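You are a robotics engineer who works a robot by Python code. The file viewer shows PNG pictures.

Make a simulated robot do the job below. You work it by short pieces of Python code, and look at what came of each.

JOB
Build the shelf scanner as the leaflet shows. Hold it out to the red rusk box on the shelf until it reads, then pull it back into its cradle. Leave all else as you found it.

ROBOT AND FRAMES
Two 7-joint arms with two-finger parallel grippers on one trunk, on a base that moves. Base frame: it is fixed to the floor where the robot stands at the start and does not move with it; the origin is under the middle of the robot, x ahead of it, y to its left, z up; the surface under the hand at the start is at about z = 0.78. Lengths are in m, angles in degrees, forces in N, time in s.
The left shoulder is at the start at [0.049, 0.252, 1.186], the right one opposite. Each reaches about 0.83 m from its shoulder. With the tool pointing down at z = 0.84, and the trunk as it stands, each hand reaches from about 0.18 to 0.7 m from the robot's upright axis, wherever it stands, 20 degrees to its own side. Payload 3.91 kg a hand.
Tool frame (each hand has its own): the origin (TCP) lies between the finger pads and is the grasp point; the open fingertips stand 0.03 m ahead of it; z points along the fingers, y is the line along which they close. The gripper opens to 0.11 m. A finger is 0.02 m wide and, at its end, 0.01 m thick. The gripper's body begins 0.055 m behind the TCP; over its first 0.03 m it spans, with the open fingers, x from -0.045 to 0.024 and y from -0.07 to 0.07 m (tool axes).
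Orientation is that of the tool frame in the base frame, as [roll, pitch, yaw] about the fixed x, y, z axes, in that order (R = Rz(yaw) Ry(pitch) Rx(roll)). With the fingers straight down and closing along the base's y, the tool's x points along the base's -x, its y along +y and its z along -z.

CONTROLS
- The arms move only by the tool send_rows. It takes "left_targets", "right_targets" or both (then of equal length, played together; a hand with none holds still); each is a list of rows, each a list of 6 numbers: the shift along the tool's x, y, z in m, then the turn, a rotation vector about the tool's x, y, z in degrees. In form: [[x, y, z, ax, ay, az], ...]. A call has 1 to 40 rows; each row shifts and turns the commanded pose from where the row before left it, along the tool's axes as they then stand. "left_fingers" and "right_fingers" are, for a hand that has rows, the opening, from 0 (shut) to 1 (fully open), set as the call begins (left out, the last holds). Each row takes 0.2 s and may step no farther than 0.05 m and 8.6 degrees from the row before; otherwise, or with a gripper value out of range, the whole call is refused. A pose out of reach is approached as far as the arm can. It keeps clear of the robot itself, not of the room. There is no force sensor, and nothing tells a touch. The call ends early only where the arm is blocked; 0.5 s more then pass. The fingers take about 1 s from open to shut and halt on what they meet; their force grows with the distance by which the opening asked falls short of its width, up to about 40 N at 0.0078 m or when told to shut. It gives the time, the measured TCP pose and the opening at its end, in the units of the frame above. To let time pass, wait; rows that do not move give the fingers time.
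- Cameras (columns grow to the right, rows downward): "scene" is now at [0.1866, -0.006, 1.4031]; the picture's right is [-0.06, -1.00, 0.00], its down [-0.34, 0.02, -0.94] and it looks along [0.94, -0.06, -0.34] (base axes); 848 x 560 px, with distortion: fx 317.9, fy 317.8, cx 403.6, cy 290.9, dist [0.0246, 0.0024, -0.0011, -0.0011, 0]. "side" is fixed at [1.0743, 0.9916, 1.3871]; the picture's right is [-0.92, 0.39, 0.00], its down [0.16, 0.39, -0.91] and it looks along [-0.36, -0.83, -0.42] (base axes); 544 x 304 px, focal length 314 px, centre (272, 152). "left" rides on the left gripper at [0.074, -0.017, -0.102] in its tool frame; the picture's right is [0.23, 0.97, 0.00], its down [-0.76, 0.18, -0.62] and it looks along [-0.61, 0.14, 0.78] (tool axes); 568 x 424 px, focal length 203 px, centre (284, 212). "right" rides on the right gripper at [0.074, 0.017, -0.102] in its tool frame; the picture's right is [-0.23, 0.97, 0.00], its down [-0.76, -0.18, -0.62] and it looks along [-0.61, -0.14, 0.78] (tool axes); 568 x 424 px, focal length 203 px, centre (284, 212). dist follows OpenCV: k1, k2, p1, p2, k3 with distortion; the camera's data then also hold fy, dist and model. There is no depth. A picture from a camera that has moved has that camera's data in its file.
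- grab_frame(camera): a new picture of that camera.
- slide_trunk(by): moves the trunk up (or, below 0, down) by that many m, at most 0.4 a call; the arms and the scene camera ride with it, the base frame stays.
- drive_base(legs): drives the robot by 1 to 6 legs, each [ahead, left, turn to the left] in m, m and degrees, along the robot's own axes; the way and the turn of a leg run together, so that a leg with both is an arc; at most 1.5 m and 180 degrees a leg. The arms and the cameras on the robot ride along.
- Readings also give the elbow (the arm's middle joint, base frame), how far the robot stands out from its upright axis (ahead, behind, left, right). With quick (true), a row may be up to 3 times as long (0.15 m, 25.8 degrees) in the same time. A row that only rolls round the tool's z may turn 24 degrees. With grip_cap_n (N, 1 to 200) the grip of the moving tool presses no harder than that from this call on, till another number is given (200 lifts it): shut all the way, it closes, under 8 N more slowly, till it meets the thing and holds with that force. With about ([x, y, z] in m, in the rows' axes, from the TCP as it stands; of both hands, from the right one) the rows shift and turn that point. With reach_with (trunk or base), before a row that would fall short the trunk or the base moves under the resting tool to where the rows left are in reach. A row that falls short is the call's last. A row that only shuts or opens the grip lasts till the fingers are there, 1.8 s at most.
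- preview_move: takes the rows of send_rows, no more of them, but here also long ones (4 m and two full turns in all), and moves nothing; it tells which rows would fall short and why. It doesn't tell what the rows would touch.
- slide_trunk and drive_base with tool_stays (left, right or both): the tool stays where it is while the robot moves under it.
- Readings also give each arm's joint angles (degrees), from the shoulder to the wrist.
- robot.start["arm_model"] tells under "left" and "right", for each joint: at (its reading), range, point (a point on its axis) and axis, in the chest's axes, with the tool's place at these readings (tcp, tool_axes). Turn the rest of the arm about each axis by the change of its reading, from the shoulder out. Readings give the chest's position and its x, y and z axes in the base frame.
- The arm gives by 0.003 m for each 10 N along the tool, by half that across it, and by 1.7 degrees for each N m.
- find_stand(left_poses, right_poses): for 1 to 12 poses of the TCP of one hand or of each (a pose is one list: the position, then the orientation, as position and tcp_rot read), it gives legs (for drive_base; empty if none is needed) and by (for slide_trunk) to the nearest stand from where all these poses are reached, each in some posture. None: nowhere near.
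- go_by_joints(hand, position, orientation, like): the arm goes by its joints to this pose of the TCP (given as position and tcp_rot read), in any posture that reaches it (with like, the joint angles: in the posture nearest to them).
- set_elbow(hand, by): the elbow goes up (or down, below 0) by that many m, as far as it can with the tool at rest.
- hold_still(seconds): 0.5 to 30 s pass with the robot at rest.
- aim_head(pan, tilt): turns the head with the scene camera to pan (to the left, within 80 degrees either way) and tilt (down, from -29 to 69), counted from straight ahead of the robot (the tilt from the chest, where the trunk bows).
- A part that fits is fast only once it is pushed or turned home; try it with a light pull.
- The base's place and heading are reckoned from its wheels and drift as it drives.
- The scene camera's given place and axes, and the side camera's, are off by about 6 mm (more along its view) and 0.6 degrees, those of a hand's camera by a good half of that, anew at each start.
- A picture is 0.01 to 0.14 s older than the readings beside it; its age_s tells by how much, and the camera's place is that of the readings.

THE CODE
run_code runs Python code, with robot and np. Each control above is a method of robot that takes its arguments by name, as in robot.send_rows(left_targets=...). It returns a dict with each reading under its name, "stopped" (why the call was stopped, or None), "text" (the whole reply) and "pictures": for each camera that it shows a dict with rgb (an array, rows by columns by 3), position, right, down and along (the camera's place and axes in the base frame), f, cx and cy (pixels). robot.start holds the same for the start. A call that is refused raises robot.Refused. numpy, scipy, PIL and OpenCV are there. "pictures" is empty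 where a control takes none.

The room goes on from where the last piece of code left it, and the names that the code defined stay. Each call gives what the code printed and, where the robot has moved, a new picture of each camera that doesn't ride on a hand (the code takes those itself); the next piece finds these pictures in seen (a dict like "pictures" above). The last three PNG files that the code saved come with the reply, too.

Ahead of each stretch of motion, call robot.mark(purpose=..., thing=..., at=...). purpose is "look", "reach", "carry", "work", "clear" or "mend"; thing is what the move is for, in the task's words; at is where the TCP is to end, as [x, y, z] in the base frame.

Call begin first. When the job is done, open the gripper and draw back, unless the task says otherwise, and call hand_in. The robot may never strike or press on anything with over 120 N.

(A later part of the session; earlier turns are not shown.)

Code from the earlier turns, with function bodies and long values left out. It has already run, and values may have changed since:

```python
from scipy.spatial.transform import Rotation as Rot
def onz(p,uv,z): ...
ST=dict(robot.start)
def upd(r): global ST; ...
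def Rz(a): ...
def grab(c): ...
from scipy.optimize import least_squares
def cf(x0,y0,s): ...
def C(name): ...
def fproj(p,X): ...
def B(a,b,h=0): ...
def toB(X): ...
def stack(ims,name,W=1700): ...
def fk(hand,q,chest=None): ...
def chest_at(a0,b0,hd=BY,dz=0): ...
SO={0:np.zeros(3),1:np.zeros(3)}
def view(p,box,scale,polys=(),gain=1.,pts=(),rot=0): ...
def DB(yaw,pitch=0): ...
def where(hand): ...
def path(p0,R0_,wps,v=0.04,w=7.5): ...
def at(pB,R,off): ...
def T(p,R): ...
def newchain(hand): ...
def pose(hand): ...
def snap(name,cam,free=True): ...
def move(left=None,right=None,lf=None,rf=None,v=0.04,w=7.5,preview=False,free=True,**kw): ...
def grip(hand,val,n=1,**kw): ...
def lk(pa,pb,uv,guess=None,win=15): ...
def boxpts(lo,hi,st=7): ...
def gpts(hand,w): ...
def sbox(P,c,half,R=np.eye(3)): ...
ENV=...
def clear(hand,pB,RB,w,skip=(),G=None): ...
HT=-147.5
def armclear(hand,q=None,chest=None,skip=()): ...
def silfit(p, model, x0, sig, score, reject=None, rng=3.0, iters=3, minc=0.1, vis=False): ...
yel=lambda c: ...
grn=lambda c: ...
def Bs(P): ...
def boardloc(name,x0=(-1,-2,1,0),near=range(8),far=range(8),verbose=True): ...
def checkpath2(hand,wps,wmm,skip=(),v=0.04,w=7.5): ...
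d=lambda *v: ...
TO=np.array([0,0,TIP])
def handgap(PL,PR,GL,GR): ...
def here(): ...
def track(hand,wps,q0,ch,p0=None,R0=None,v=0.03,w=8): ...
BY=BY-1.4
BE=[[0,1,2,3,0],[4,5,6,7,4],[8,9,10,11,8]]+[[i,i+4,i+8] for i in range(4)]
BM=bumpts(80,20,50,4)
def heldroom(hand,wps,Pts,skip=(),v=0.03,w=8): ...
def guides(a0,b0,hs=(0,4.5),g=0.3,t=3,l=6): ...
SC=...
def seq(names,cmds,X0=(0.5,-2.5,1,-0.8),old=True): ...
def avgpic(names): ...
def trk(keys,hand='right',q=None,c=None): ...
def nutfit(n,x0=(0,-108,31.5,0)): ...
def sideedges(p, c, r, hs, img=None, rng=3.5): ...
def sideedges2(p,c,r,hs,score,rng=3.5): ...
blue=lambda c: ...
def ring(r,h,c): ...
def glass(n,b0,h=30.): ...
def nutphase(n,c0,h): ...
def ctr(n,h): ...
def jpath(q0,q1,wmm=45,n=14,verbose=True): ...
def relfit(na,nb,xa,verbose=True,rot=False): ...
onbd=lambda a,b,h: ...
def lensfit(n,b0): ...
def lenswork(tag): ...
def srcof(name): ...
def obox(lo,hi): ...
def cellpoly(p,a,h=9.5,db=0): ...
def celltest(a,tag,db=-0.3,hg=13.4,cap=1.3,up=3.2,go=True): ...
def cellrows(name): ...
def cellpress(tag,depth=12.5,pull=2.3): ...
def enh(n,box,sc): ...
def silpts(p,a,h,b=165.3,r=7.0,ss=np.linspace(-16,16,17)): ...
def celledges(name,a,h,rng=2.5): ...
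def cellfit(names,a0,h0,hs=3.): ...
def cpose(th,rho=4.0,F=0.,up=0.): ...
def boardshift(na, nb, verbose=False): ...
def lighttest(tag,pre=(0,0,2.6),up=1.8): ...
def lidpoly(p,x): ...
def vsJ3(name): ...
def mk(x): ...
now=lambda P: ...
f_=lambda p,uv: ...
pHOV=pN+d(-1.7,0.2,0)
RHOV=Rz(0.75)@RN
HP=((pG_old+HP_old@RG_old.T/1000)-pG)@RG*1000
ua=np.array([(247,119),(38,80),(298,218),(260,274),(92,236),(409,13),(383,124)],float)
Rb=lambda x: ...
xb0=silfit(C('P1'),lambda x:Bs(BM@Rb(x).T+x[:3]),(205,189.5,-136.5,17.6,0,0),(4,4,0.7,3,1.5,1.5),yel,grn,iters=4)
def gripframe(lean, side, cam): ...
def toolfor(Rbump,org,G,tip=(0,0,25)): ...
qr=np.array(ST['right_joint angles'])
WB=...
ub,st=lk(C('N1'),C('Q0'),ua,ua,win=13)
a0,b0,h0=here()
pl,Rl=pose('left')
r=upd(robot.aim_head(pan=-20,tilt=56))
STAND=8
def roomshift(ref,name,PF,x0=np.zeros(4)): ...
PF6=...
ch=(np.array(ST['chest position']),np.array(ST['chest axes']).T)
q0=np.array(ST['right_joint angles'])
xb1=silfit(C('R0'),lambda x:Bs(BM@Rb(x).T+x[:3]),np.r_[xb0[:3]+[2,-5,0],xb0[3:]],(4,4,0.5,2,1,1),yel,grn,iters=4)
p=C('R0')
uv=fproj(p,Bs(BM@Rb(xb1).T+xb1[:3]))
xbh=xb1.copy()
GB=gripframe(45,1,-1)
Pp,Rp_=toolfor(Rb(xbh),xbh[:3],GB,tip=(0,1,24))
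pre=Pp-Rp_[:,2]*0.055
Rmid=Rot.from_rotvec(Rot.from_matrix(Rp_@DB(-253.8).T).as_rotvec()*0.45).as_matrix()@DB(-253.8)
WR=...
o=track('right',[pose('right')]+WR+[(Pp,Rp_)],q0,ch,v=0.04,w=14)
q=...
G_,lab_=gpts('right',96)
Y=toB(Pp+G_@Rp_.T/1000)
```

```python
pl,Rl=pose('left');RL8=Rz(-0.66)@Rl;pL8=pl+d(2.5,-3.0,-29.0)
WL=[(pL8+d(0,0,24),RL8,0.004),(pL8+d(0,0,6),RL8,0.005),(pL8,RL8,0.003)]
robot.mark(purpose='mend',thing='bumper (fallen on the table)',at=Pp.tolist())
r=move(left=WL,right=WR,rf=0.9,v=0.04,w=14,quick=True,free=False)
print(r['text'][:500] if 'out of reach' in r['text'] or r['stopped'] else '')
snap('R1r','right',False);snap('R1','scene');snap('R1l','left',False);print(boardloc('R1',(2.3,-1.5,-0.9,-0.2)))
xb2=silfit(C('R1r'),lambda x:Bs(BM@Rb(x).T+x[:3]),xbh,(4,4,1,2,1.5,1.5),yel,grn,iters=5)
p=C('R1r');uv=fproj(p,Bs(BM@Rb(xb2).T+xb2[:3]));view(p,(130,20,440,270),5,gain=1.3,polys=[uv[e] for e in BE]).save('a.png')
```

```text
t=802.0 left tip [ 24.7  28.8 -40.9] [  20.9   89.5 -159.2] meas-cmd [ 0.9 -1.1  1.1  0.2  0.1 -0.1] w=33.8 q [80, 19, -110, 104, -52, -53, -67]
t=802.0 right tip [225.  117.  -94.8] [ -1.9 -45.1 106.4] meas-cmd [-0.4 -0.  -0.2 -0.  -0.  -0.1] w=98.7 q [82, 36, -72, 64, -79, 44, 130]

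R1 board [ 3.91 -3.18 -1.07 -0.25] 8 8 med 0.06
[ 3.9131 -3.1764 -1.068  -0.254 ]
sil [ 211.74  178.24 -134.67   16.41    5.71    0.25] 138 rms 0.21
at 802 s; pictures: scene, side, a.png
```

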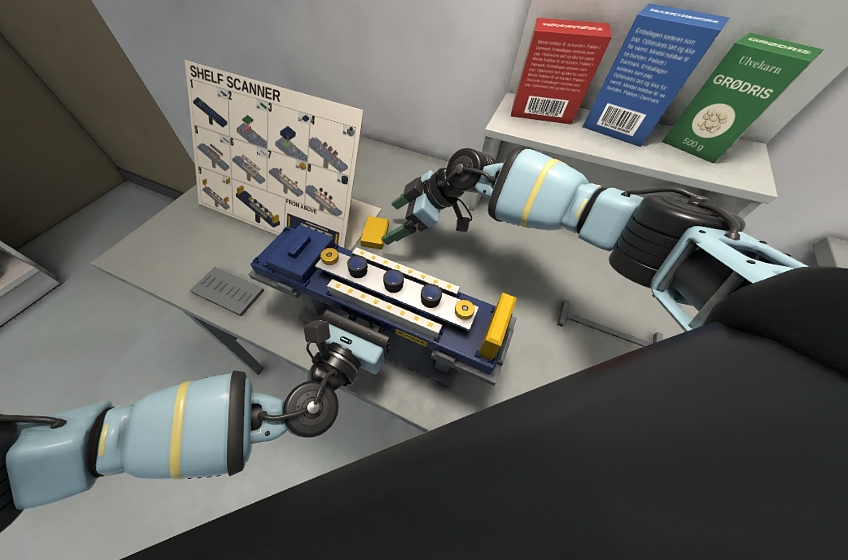

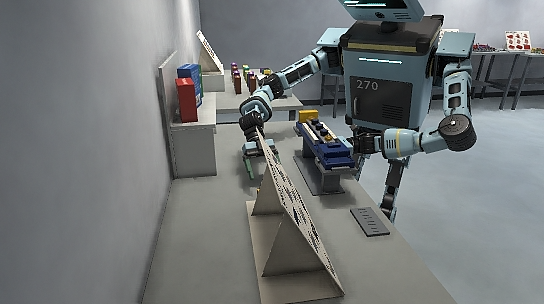

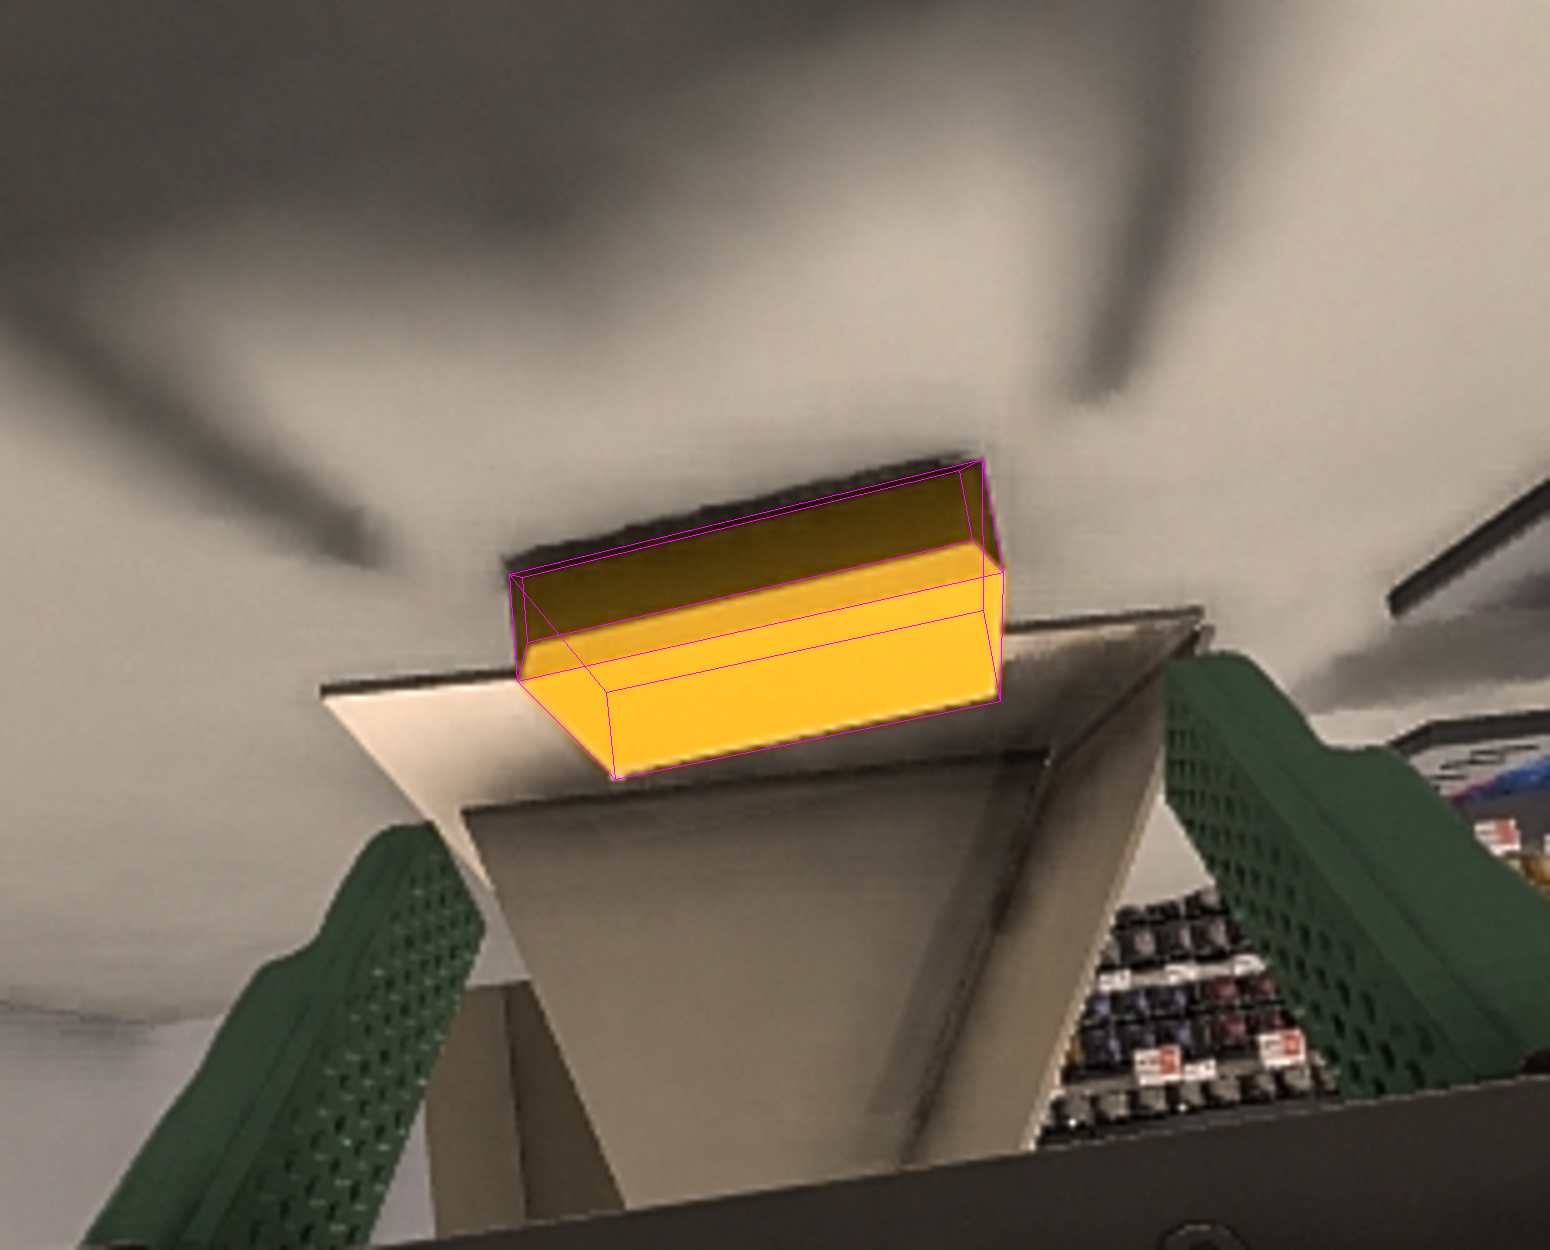

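```python
f=cf(130,20,5);p=C('R1r')
cp_=[((518,681),(40,10,46)),((1003,572),(-40,10,46)),((616,779),(40,10,0)),((1000,697),(-40,10,0)),((528,644),(36,6,50)),((974,541),(-36,6,50))]
U_=np.array([f(*u) for u,m in cp_]);M_=np.array([m for u,m in cp_],float)
ps=C('R1');xs_=silfit(ps,lambda x:Bs(BM@Rb(x).T+x[:3]),xb1,(4,4,0.5,2,1,1),yel,grn,iters=4)
s=least_squares(lambda x:np.r_[((np.array(fproj(p,Bs(M_@Rb(x).T+x[:3])))-U_)/0.3).ravel(),(x[:2]-(xs_[:2]-[0.7,1.2]))/3],xb2);xb3=s.x
print(np.round(xb3,2),np.round(s.fun*.3,2));print('corner heights',np.round((BM@Rb(xb3).T+xb3[:3])[[1,2,5,6],2],1))
Pp,Rp_=toolfor(Rb(xb3),xb3[:3],GB,tip=(0,1.5,24));print('tip',np.round(toB(Pp+Rp_@TO),1),'turn from now',np.round(Rot.from_matrix(Rp_@pose('right')[1].T).as_rotvec(degrees=True),1))
G_,lab_=gpts('right',96);Y=toB(Pp+G_@Rp_.T/1000);print({str(k):round(float(Y[lab_==k,2].min()+146.3),1) for k in set(lab_)})
uv=fproj(p,Bs(BM@Rb(xb3).T+xb3[:3]));u2=fproj(ps,Bs(BM@Rb(xb3).T+xb3[:3]+[0.7,1.2,-1]))
stack([view(p,(220,100,345,185),7,gain=2,polys=[uv[e] for e in BE]),view(ps,(350,205,405,260),12,polys=[u2[e] for e in BE])],'a.png')
```

```text
sil [ 211.41  179.07 -135.43   14.84    0.15    0.19] 44 rms 0.26
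[ 211.68  178.15 -135.26   16.46    4.89    0.41] [ 0.06  0.26  0.19 -0.01 -0.11 -0.31  0.01  0.29  0.06 -0.01 -0.22 -0.22  0.1   0.03]
corner heights [-144.9 -145.5 -148.9 -149.4]
tip [ 218.5  155.1 -135.8] turn from now [4.8 1.  1.4]
{'tip': 1.8, 'cam': 20.8, 'wrist': 66.8, 'finger': 20.3, 'body': 45.8, 'drum': 96.6, 'bracket': 30.2, 'motor': 82.7}
at 802 s; pictures: a.png
```

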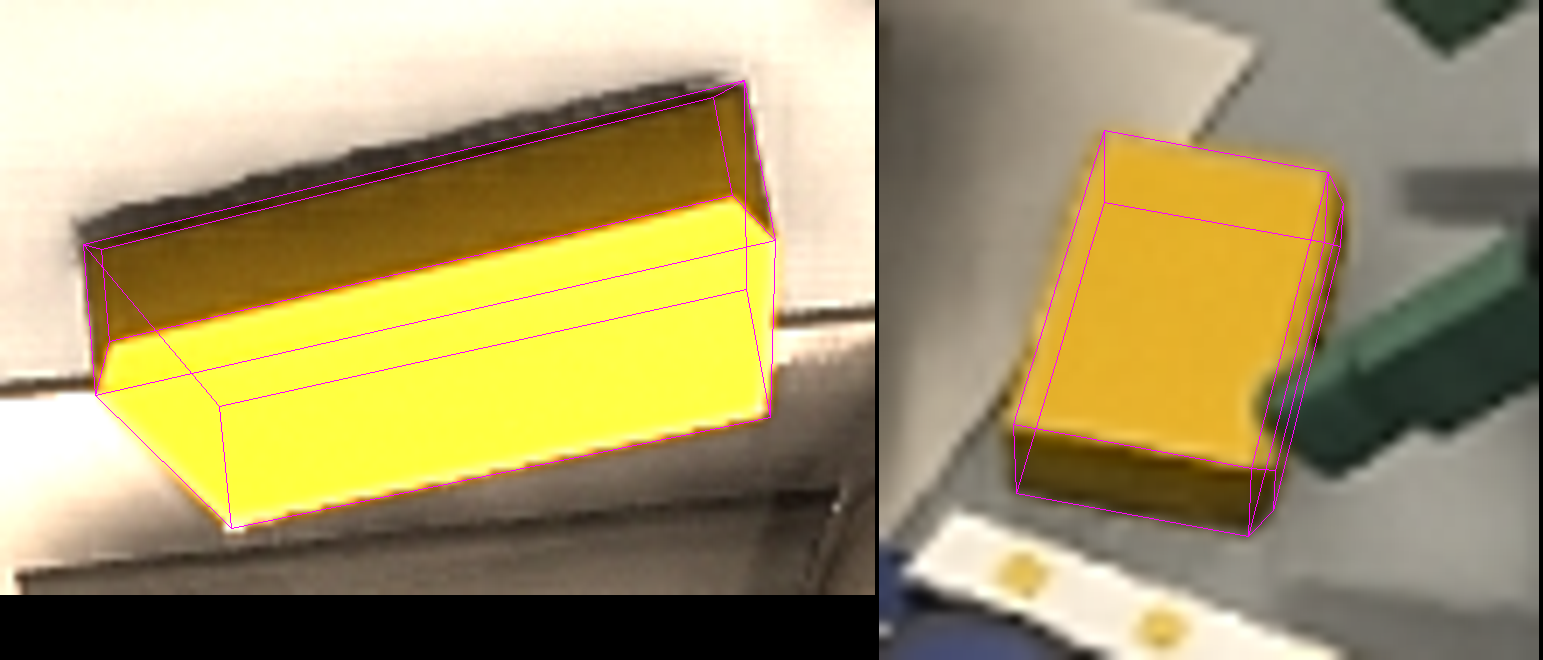

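```python
Rg_=Rz(1.4)@pose('right')[1];Pg_=at((218.6,155.3,-134.3),Rg_,TO)
G_,lab_=gpts('right',98);Y=toB(Pg_+G_@Rg_.T/1000);print({str(k):round(float(Y[lab_==k,2].min()+146.3),1) for k in set(lab_)})
r=move(right=[(Pg_-Rg_[:,2]*0.02,Rg_,0.014),(Pg_,Rg_,0.007)])
snap('R2r','right',False)
grip('right',0.0);snap('R3r','right',False);snap('R3','scene')
stack([view(C(n),(170,60,420,250),3.4,gain=1.4) for n in('R2r','R3r')]+[view(C('R3'),(345,175,445,260),8)],'a.png',1720)
```

```text
{'tip': 2.9, 'cam': 34.5, 'wrist': 78.2, 'finger': 23.2, 'body': 52.9, 'drum': 111.7, 'bracket': 44.3, 'motor': 87.6}
t=803.6 right tip [ 218.8  155.  -134.9] [ -1.7 -45.1 107.6] meas-cmd [ 0.3 -0.  -0.7 -0.1  0.2 -0.2] w=98.7 q [81, 25, -70, 47, -76, 45, 119]
t=804.7 right grip w=78.7 meas-cmd [ 0.6  0.4  0.6  0.2 -0.2 -0.1] None
at 805 s; pictures: scene, side, a.png
```

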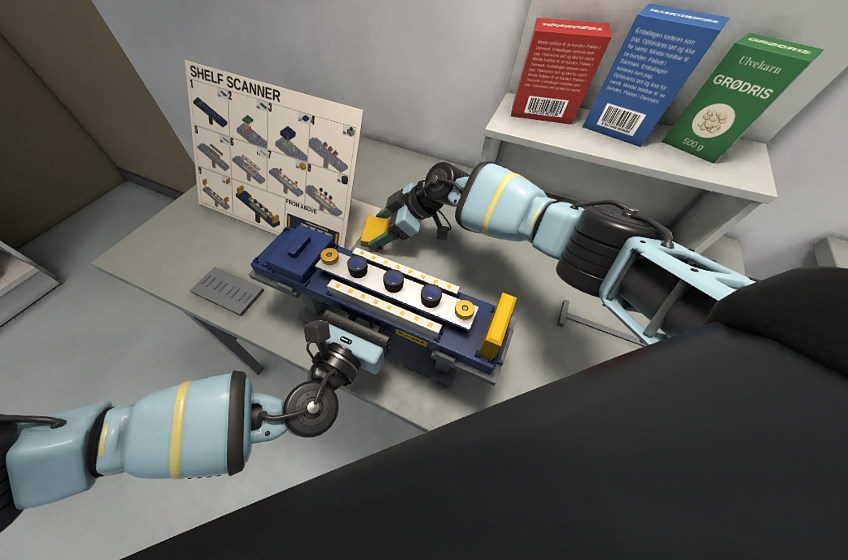

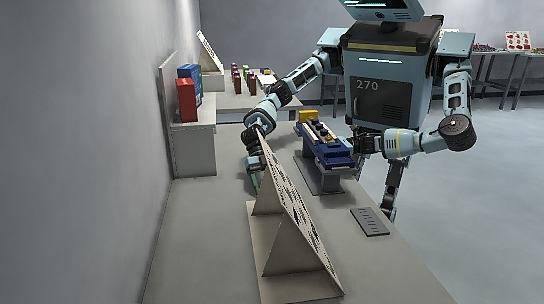

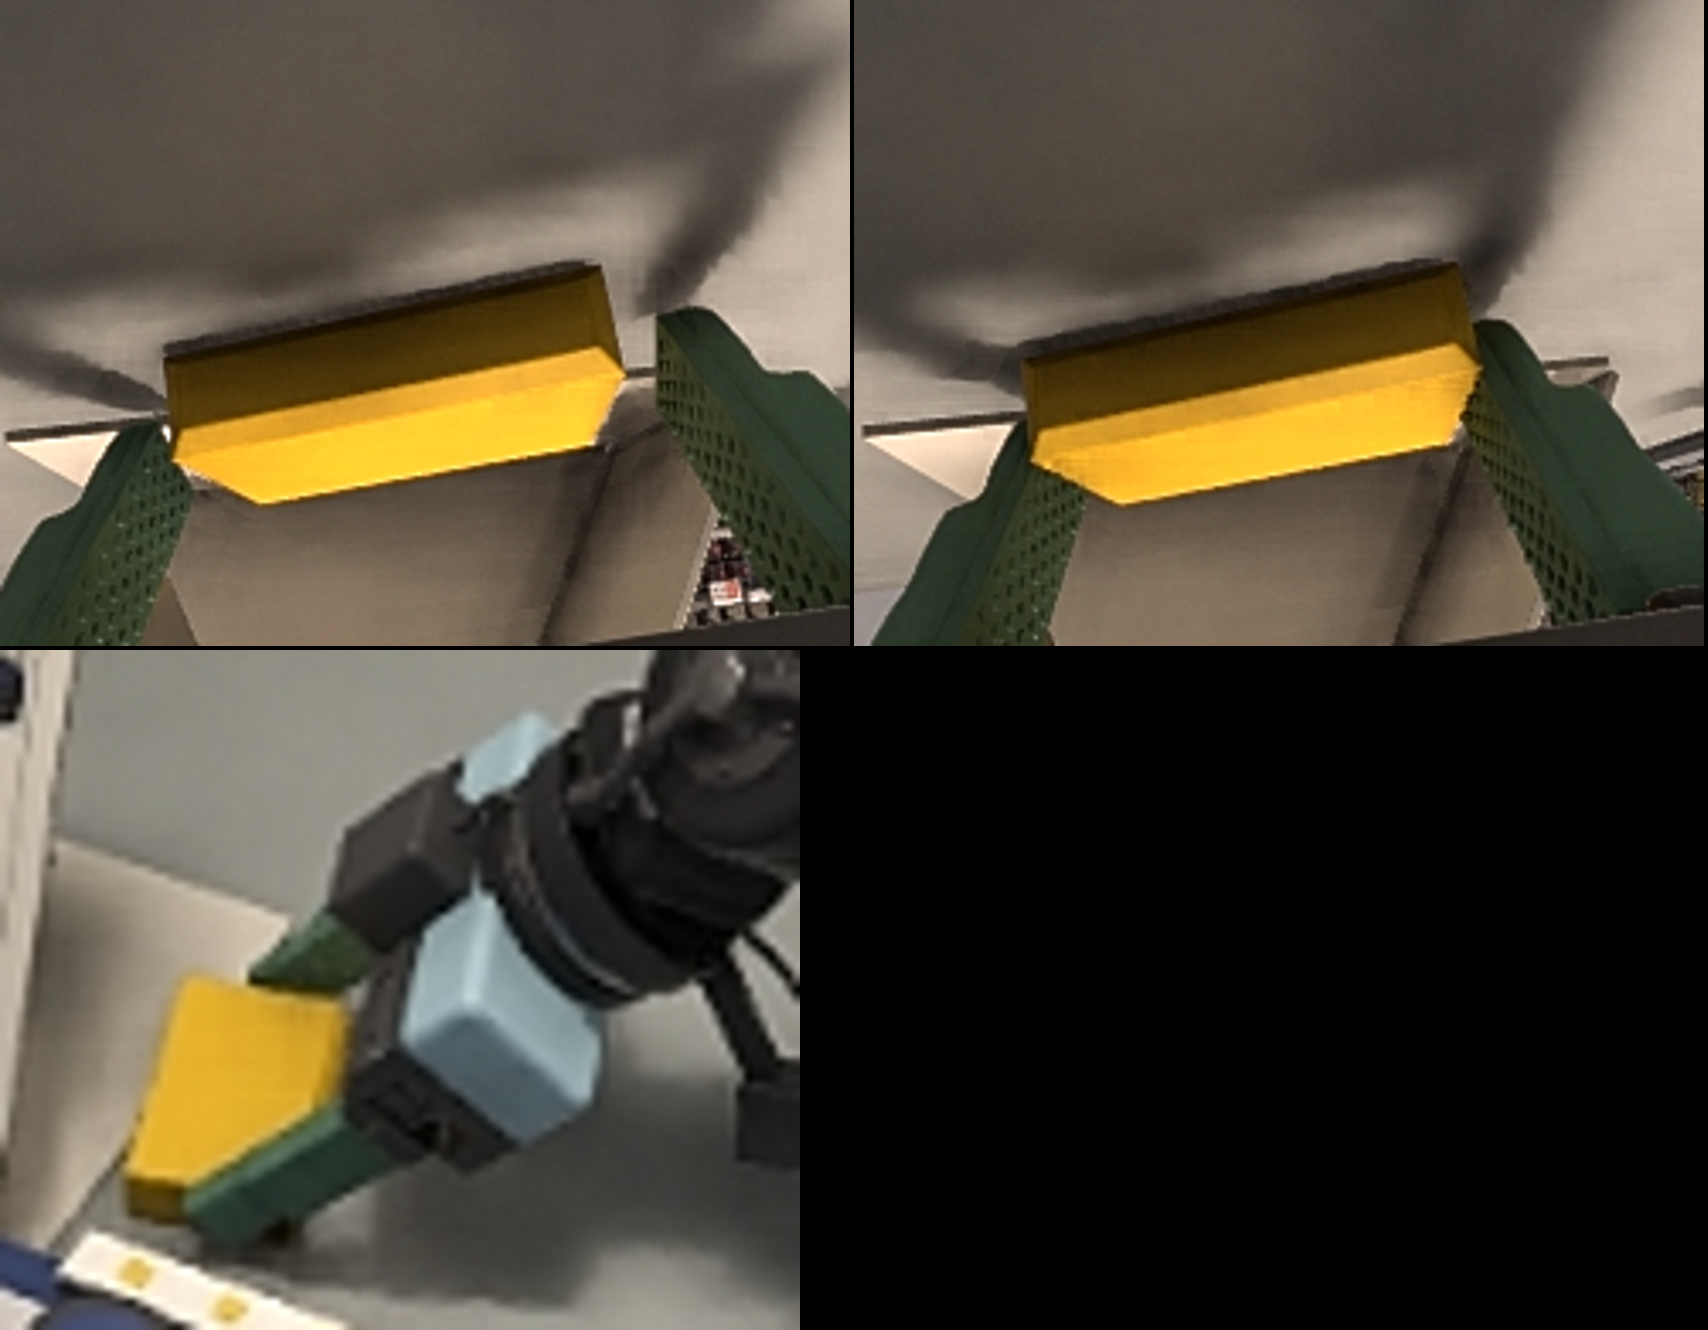

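```python
p=C('R3r');tp,tR=p['tcp']
xb4=silfit(p,lambda x:Bs(BM@Rb(x).T+x[:3]),xb3,(2,2,1,1,1,1),yel,grn,iters=4)
av=np.mean([grab('right')['rgb'].astype(np.float32) for _ in range(10)],0);pv=dict(p);pv['rgb']=av
uv=fproj(p,Bs(BM@Rb(xb4).T+xb4[:3]))
stack([view(pv,(212,130,362,215),11,gain=1.5,pts=uv),view(pv,(212,130,362,215),11,gain=1.5)],'a.png')
def bumpT(x): # bumper frame in the tool frame (m)
    return np.linalg.inv(T(tp,tR))@T(B(*x[:3]),Rz(BY)@Rb(x))
TB=bumpT(xb4);print(np.round(TB,4))
def holdat(org,yaw=-0.25,rx=0,ry=0):
    M=T(B(*org),Rz(BY+yaw)@Rot.from_euler('xy',[rx,ry],degrees=True).as_matrix()@Rz(180))@np.linalg.inv(TB);return M[:3,3],M[:3,:3]
SEAT=Rz(-0.25)@np.array([0,221.7,0])+[3.2,-4.4,0.8];print(SEAT)
Ph,Rh=holdat(SEAT+[0,0,16]);R0_=pose('right')[1]
print(np.round(toB(Ph+Rh@TO),1),np.round(Rz(-BY)@Rh,2))
for sg in(1,-1):
    Rend0=Rh@Rz(-180*sg);sw=Rot.from_matrix(Rend0@R0_.T).as_rotvec()
    Rs=lambda s,t:Rot.from_rotvec(sw*s).as_matrix()@R0_@Rz(180*sg*t)
    KW=[((223,133,-110),0,0),((205,100,-10),.2,.2),((140,105,75),.5,.55),((65,160,100),.8,.88),((SEAT[0]+6,SEAT[1]-4,75),1,1)]
    W=[(at(k,Rs(s_,t_),TO),Rs(s_,t_)) for k,s_,t_ in KW]+[(Ph,Rh,0.01)]
    o=track('right',[pose('right')]+W,np.array(ST['right_joint angles']),ch,v=0.035,w=11)
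    print(sg,[np.round(o[i][0]).astype(int).tolist() for i in(len(o)//3,2*len(o)//3,-1)],'e%.1f'%max(x[1] for x in o),min(armclear('right',x[0],ch)[0] for x in o))
    if max(x[1] for x in o)<1: WBU=W
```

```text
sil [ 212.63  178.52 -133.61   16.08    4.91    1.37] 165 rms 0.3
[[ 0.0044 -0.6471  0.7624 -0.0174]
 [-1.     -0.0014  0.0046  0.0002]
 [-0.002  -0.7624 -0.6471  0.0456]
 [ 0.      0.      0.      1.    ]]
[  4.1673 217.2979   0.8   ]
[  3.8 215.9  40.8] [[-0.    1.    0.01]
 [ 0.65 -0.    0.76]
 [ 0.76  0.   -0.65]]
1 [[136, 35, -144, 92, -7, 14, 172], [107, 41, -86, 106, 69, -45, 172], [53, -12, -20, 100, 16, -86, 165]] e22.1 -69
-1 [[91, 47, -73, 93, -93, 47, 97], [103, 40, -81, 106, -113, 49, 53], [102, 25, -90, 100, -132, 48, 45]] e0.0 52
at 805 s; pictures: a.png
```

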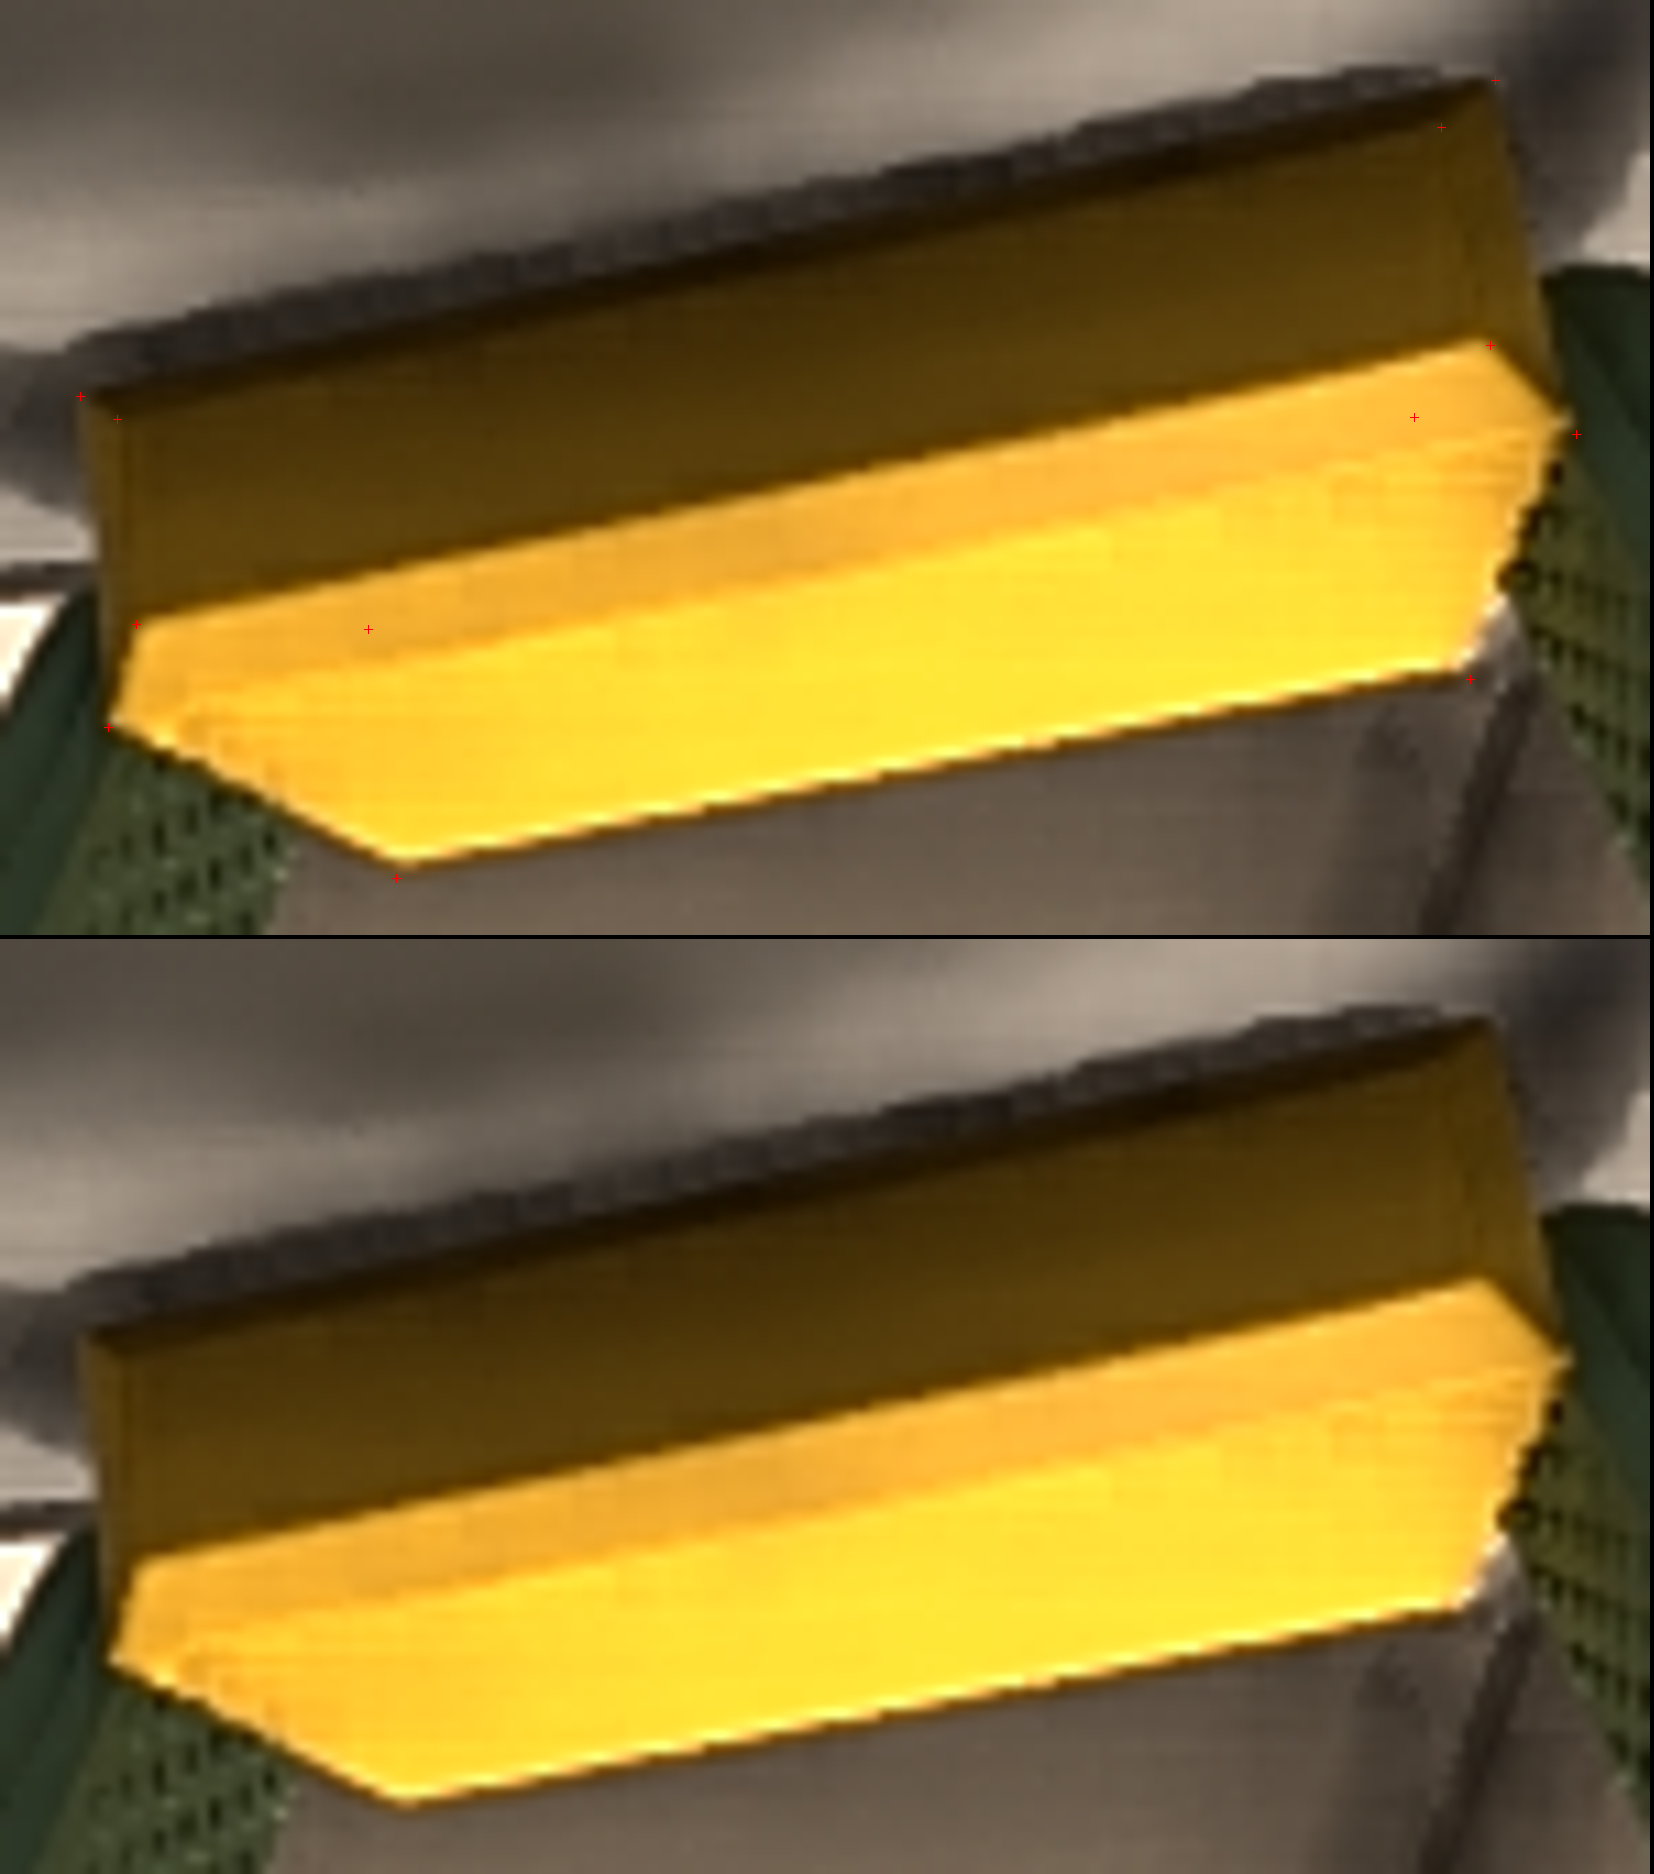

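```python
f=cf(212,130,11)
cp_=[((108,722),(40,10,46)),((1570,422),(-40,10,46)),((400,868),(40,10,0)),((1467,668),(-40,10,0)),((137,624),(36,6,50)),((1486,340),(-36,6,50)),((80,397),(40,-10,46)),((1495,80),(-40,-10,46)),((122,420),(36,-6,50)),((1455,118),(-36,-6,50))]
U_=np.array([f(*u) for u,m in cp_]);M_=np.array([m for u,m in cp_],float)
s=least_squares(lambda x:np.r_[((np.array(fproj(p,Bs(M_@Rb(x).T+x[:3])))-U_)/0.3).ravel()],xb4);xb5=s.x;print(np.round(xb5,2),np.round(s.fun*.3,2))
TB=bumpT(xb5);print(np.round(TB,4))
Ph,Rh=holdat(SEAT+[0,0,16]);sg=-1
Rend0=Rh@Rz(-180*sg);sw=Rot.from_matrix(Rend0@R0_.T).as_rotvec()
KW=[((223,133,-110),0,0),((205,100,-10),.2,.2),((140,105,80),.5,.55),((65,160,105),.8,.88),((SEAT[0]+6,SEAT[1]-4,78),1,1)]
WBU=[(at(k,Rs(s_,t_),TO),Rs(s_,t_)) for k,s_,t_ in KW]+[(Ph,Rh,0.01)];WBU[0]+=(0.015,)
checkpath2('right',WBU,79,v=0.035,w=11)
HB=(boxpts((-40,-10,0),(40,10,50))@TB[:3,:3].T+TB[:3,3]*1000)
print(heldroom('right',WBU,HB,v=0.035,w=11))
o=track('right',[pose('right')]+WBU,np.array(ST['right_joint angles']),ch,v=0.035,w=11);print([armclear('right',x[0],ch)[:2] for x in o][::2])
print(handgap([pose('left')],path(*pose('right'),WBU,0.035,11),gpts('left',34)[0],gpts('right',79)[0]))
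Pq,Rq_=holdat(SEAT);G_,lab_=gpts('right',79);Y=toB(Pq+G_@Rq_.T/1000)
print(sorted([(round(float(sbox(Y,*e).min()),1),k,str(lab_[sbox(Y,*e).argmin()])) for k,e in ENV.items()])[:5])
q=track('right',[(Ph,Rh),(Pq,Rq_)],o[-1][0],ch)[-1][0];print(np.round(q),armclear('right',q,ch))
```

```text
[ 212.54  178.71 -134.43   16.04    4.27    1.54] [ 0.38  0.24  0.59  0.56 -0.26  0.17  0.16 -0.01  0.21 -0.11  0.36  0.01  0.09 -0.34 -0.01 -0.61 -0.25 -0.23 -1.27  0.3 ]
[[ 0.0029 -0.6557  0.755  -0.017 ]
 [-1.      0.0015  0.0051  0.0003]
 [-0.0044 -0.755  -0.6557  0.0463]
 [ 0.      0.      0.      1.    ]]
least room 14.0 cells tip row 25 of 26 [32, 40, 51, 68, 80, 69, 59, 52, 54, 58, 72, 91, 98, 94, 91, 87, 79, 74, 70, 60, 51, 47, 38, 29, 21, 13]
[(50, 'leaflet'), (53, 'leaflet'), (56, 'leaflet'), (60, 'leaflet'), (61, 'leaflet'), (54, 'leaflet'), (49, 'leaflet'), (42, 'leaflet'), (44, 'leaflet'), (56, 'leaflet'), (71, 'leaflet'), (85, 'guides'), (82, 'barF'), (78, 'barF'), (71, 'cells'), (65, 'cells'), (62, 'cells'), (58, 'rib'), (52, 'rib'), (40, 'rib'), (32, 'rib'), (31, 'cells'), (23, 'cells'), (14, 'cells'), (8, 'cells'), (7, 'cells')]
[(52, 'bumpR'), (71, 'bumpR'), (92, 'shelf'), (113, 'shelf'), (133, 'bumpR'), (137, 'bumpR'), (144, 'bumpR'), (147, 'bumpR'), (144, 'bumpR'), (144, 'bumpR'), (136, 'bumpR'), (123, 'bumpR'), (107, 'lensM'), (90, 'lensM')]
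[154, 154, 152, 147, 142, 139, 138, 134, 131, 130, 131, 134, 137, 139, 141, 145, 150, 157, 151, 135, 120, 110, 104, 97, 91, 85]
[(2.2, 'cells', 'tip'), (9.5, 'nutL', 'motor'), (11.6, 'guides', 'tip'), (12.0, 'postL', 'motor'), (15.6, 'board', 'tip')]
[ 100.   25.  -91.  100. -134.   47.   45.] (76, 'lensM', 8, array([ 135., -228.,  192.]), array([  2.,  50., 169.]))
at 805 s; pictures: none, as the robot has not moved
```

```python
robot.mark(purpose='mend',thing='bumper (back into its guides)',at=Pq.tolist())
r=move(right=WBU,v=0.035,w=11,quick=True)
print(r['text'][:500] if 'out of reach' in r['text'] or r['stopped'] else '')
snap('R4r','right');snap('R4','scene');snap('R4l','left',False)
p=C('R4r');tp,tR=p['tcp'];Mb=T(tp,tR)@TB;print('bumper origin',np.round(toB(Mb[:3,3]),2))
uv=fproj(p,BM@Mb[:3,:3].T/1000+Mb[:3,3])
gp=[fproj(p,Bs(G@Rz(-0.25).T+[3.2,-4.4,0.8])) for G in guides(0,221.7,(0,4.5),g=0.4)]
stack([view(p,(190,110,390,250),8,gain=1.7,pts=uv),view(C('R4'),(235,175,345,290),6,gain=1.4)],'a.png')
view(p,(190,110,390,250),8,gain=1.7,polys=gp).save('b.png')
```

```text
t=810.3 right tip [  3.3 215.2  41.3] [  0.3  49.  -90.1] meas-cmd [-1.3 -0.4  0.6  0.   0.3  0. ] w=78.7 q [102, 25, -90, 101, -132, 48, 45]

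bumper origin [  3.41 217.08  17.19]
at 810 s; pictures: scene, side, a.png, b.png
```

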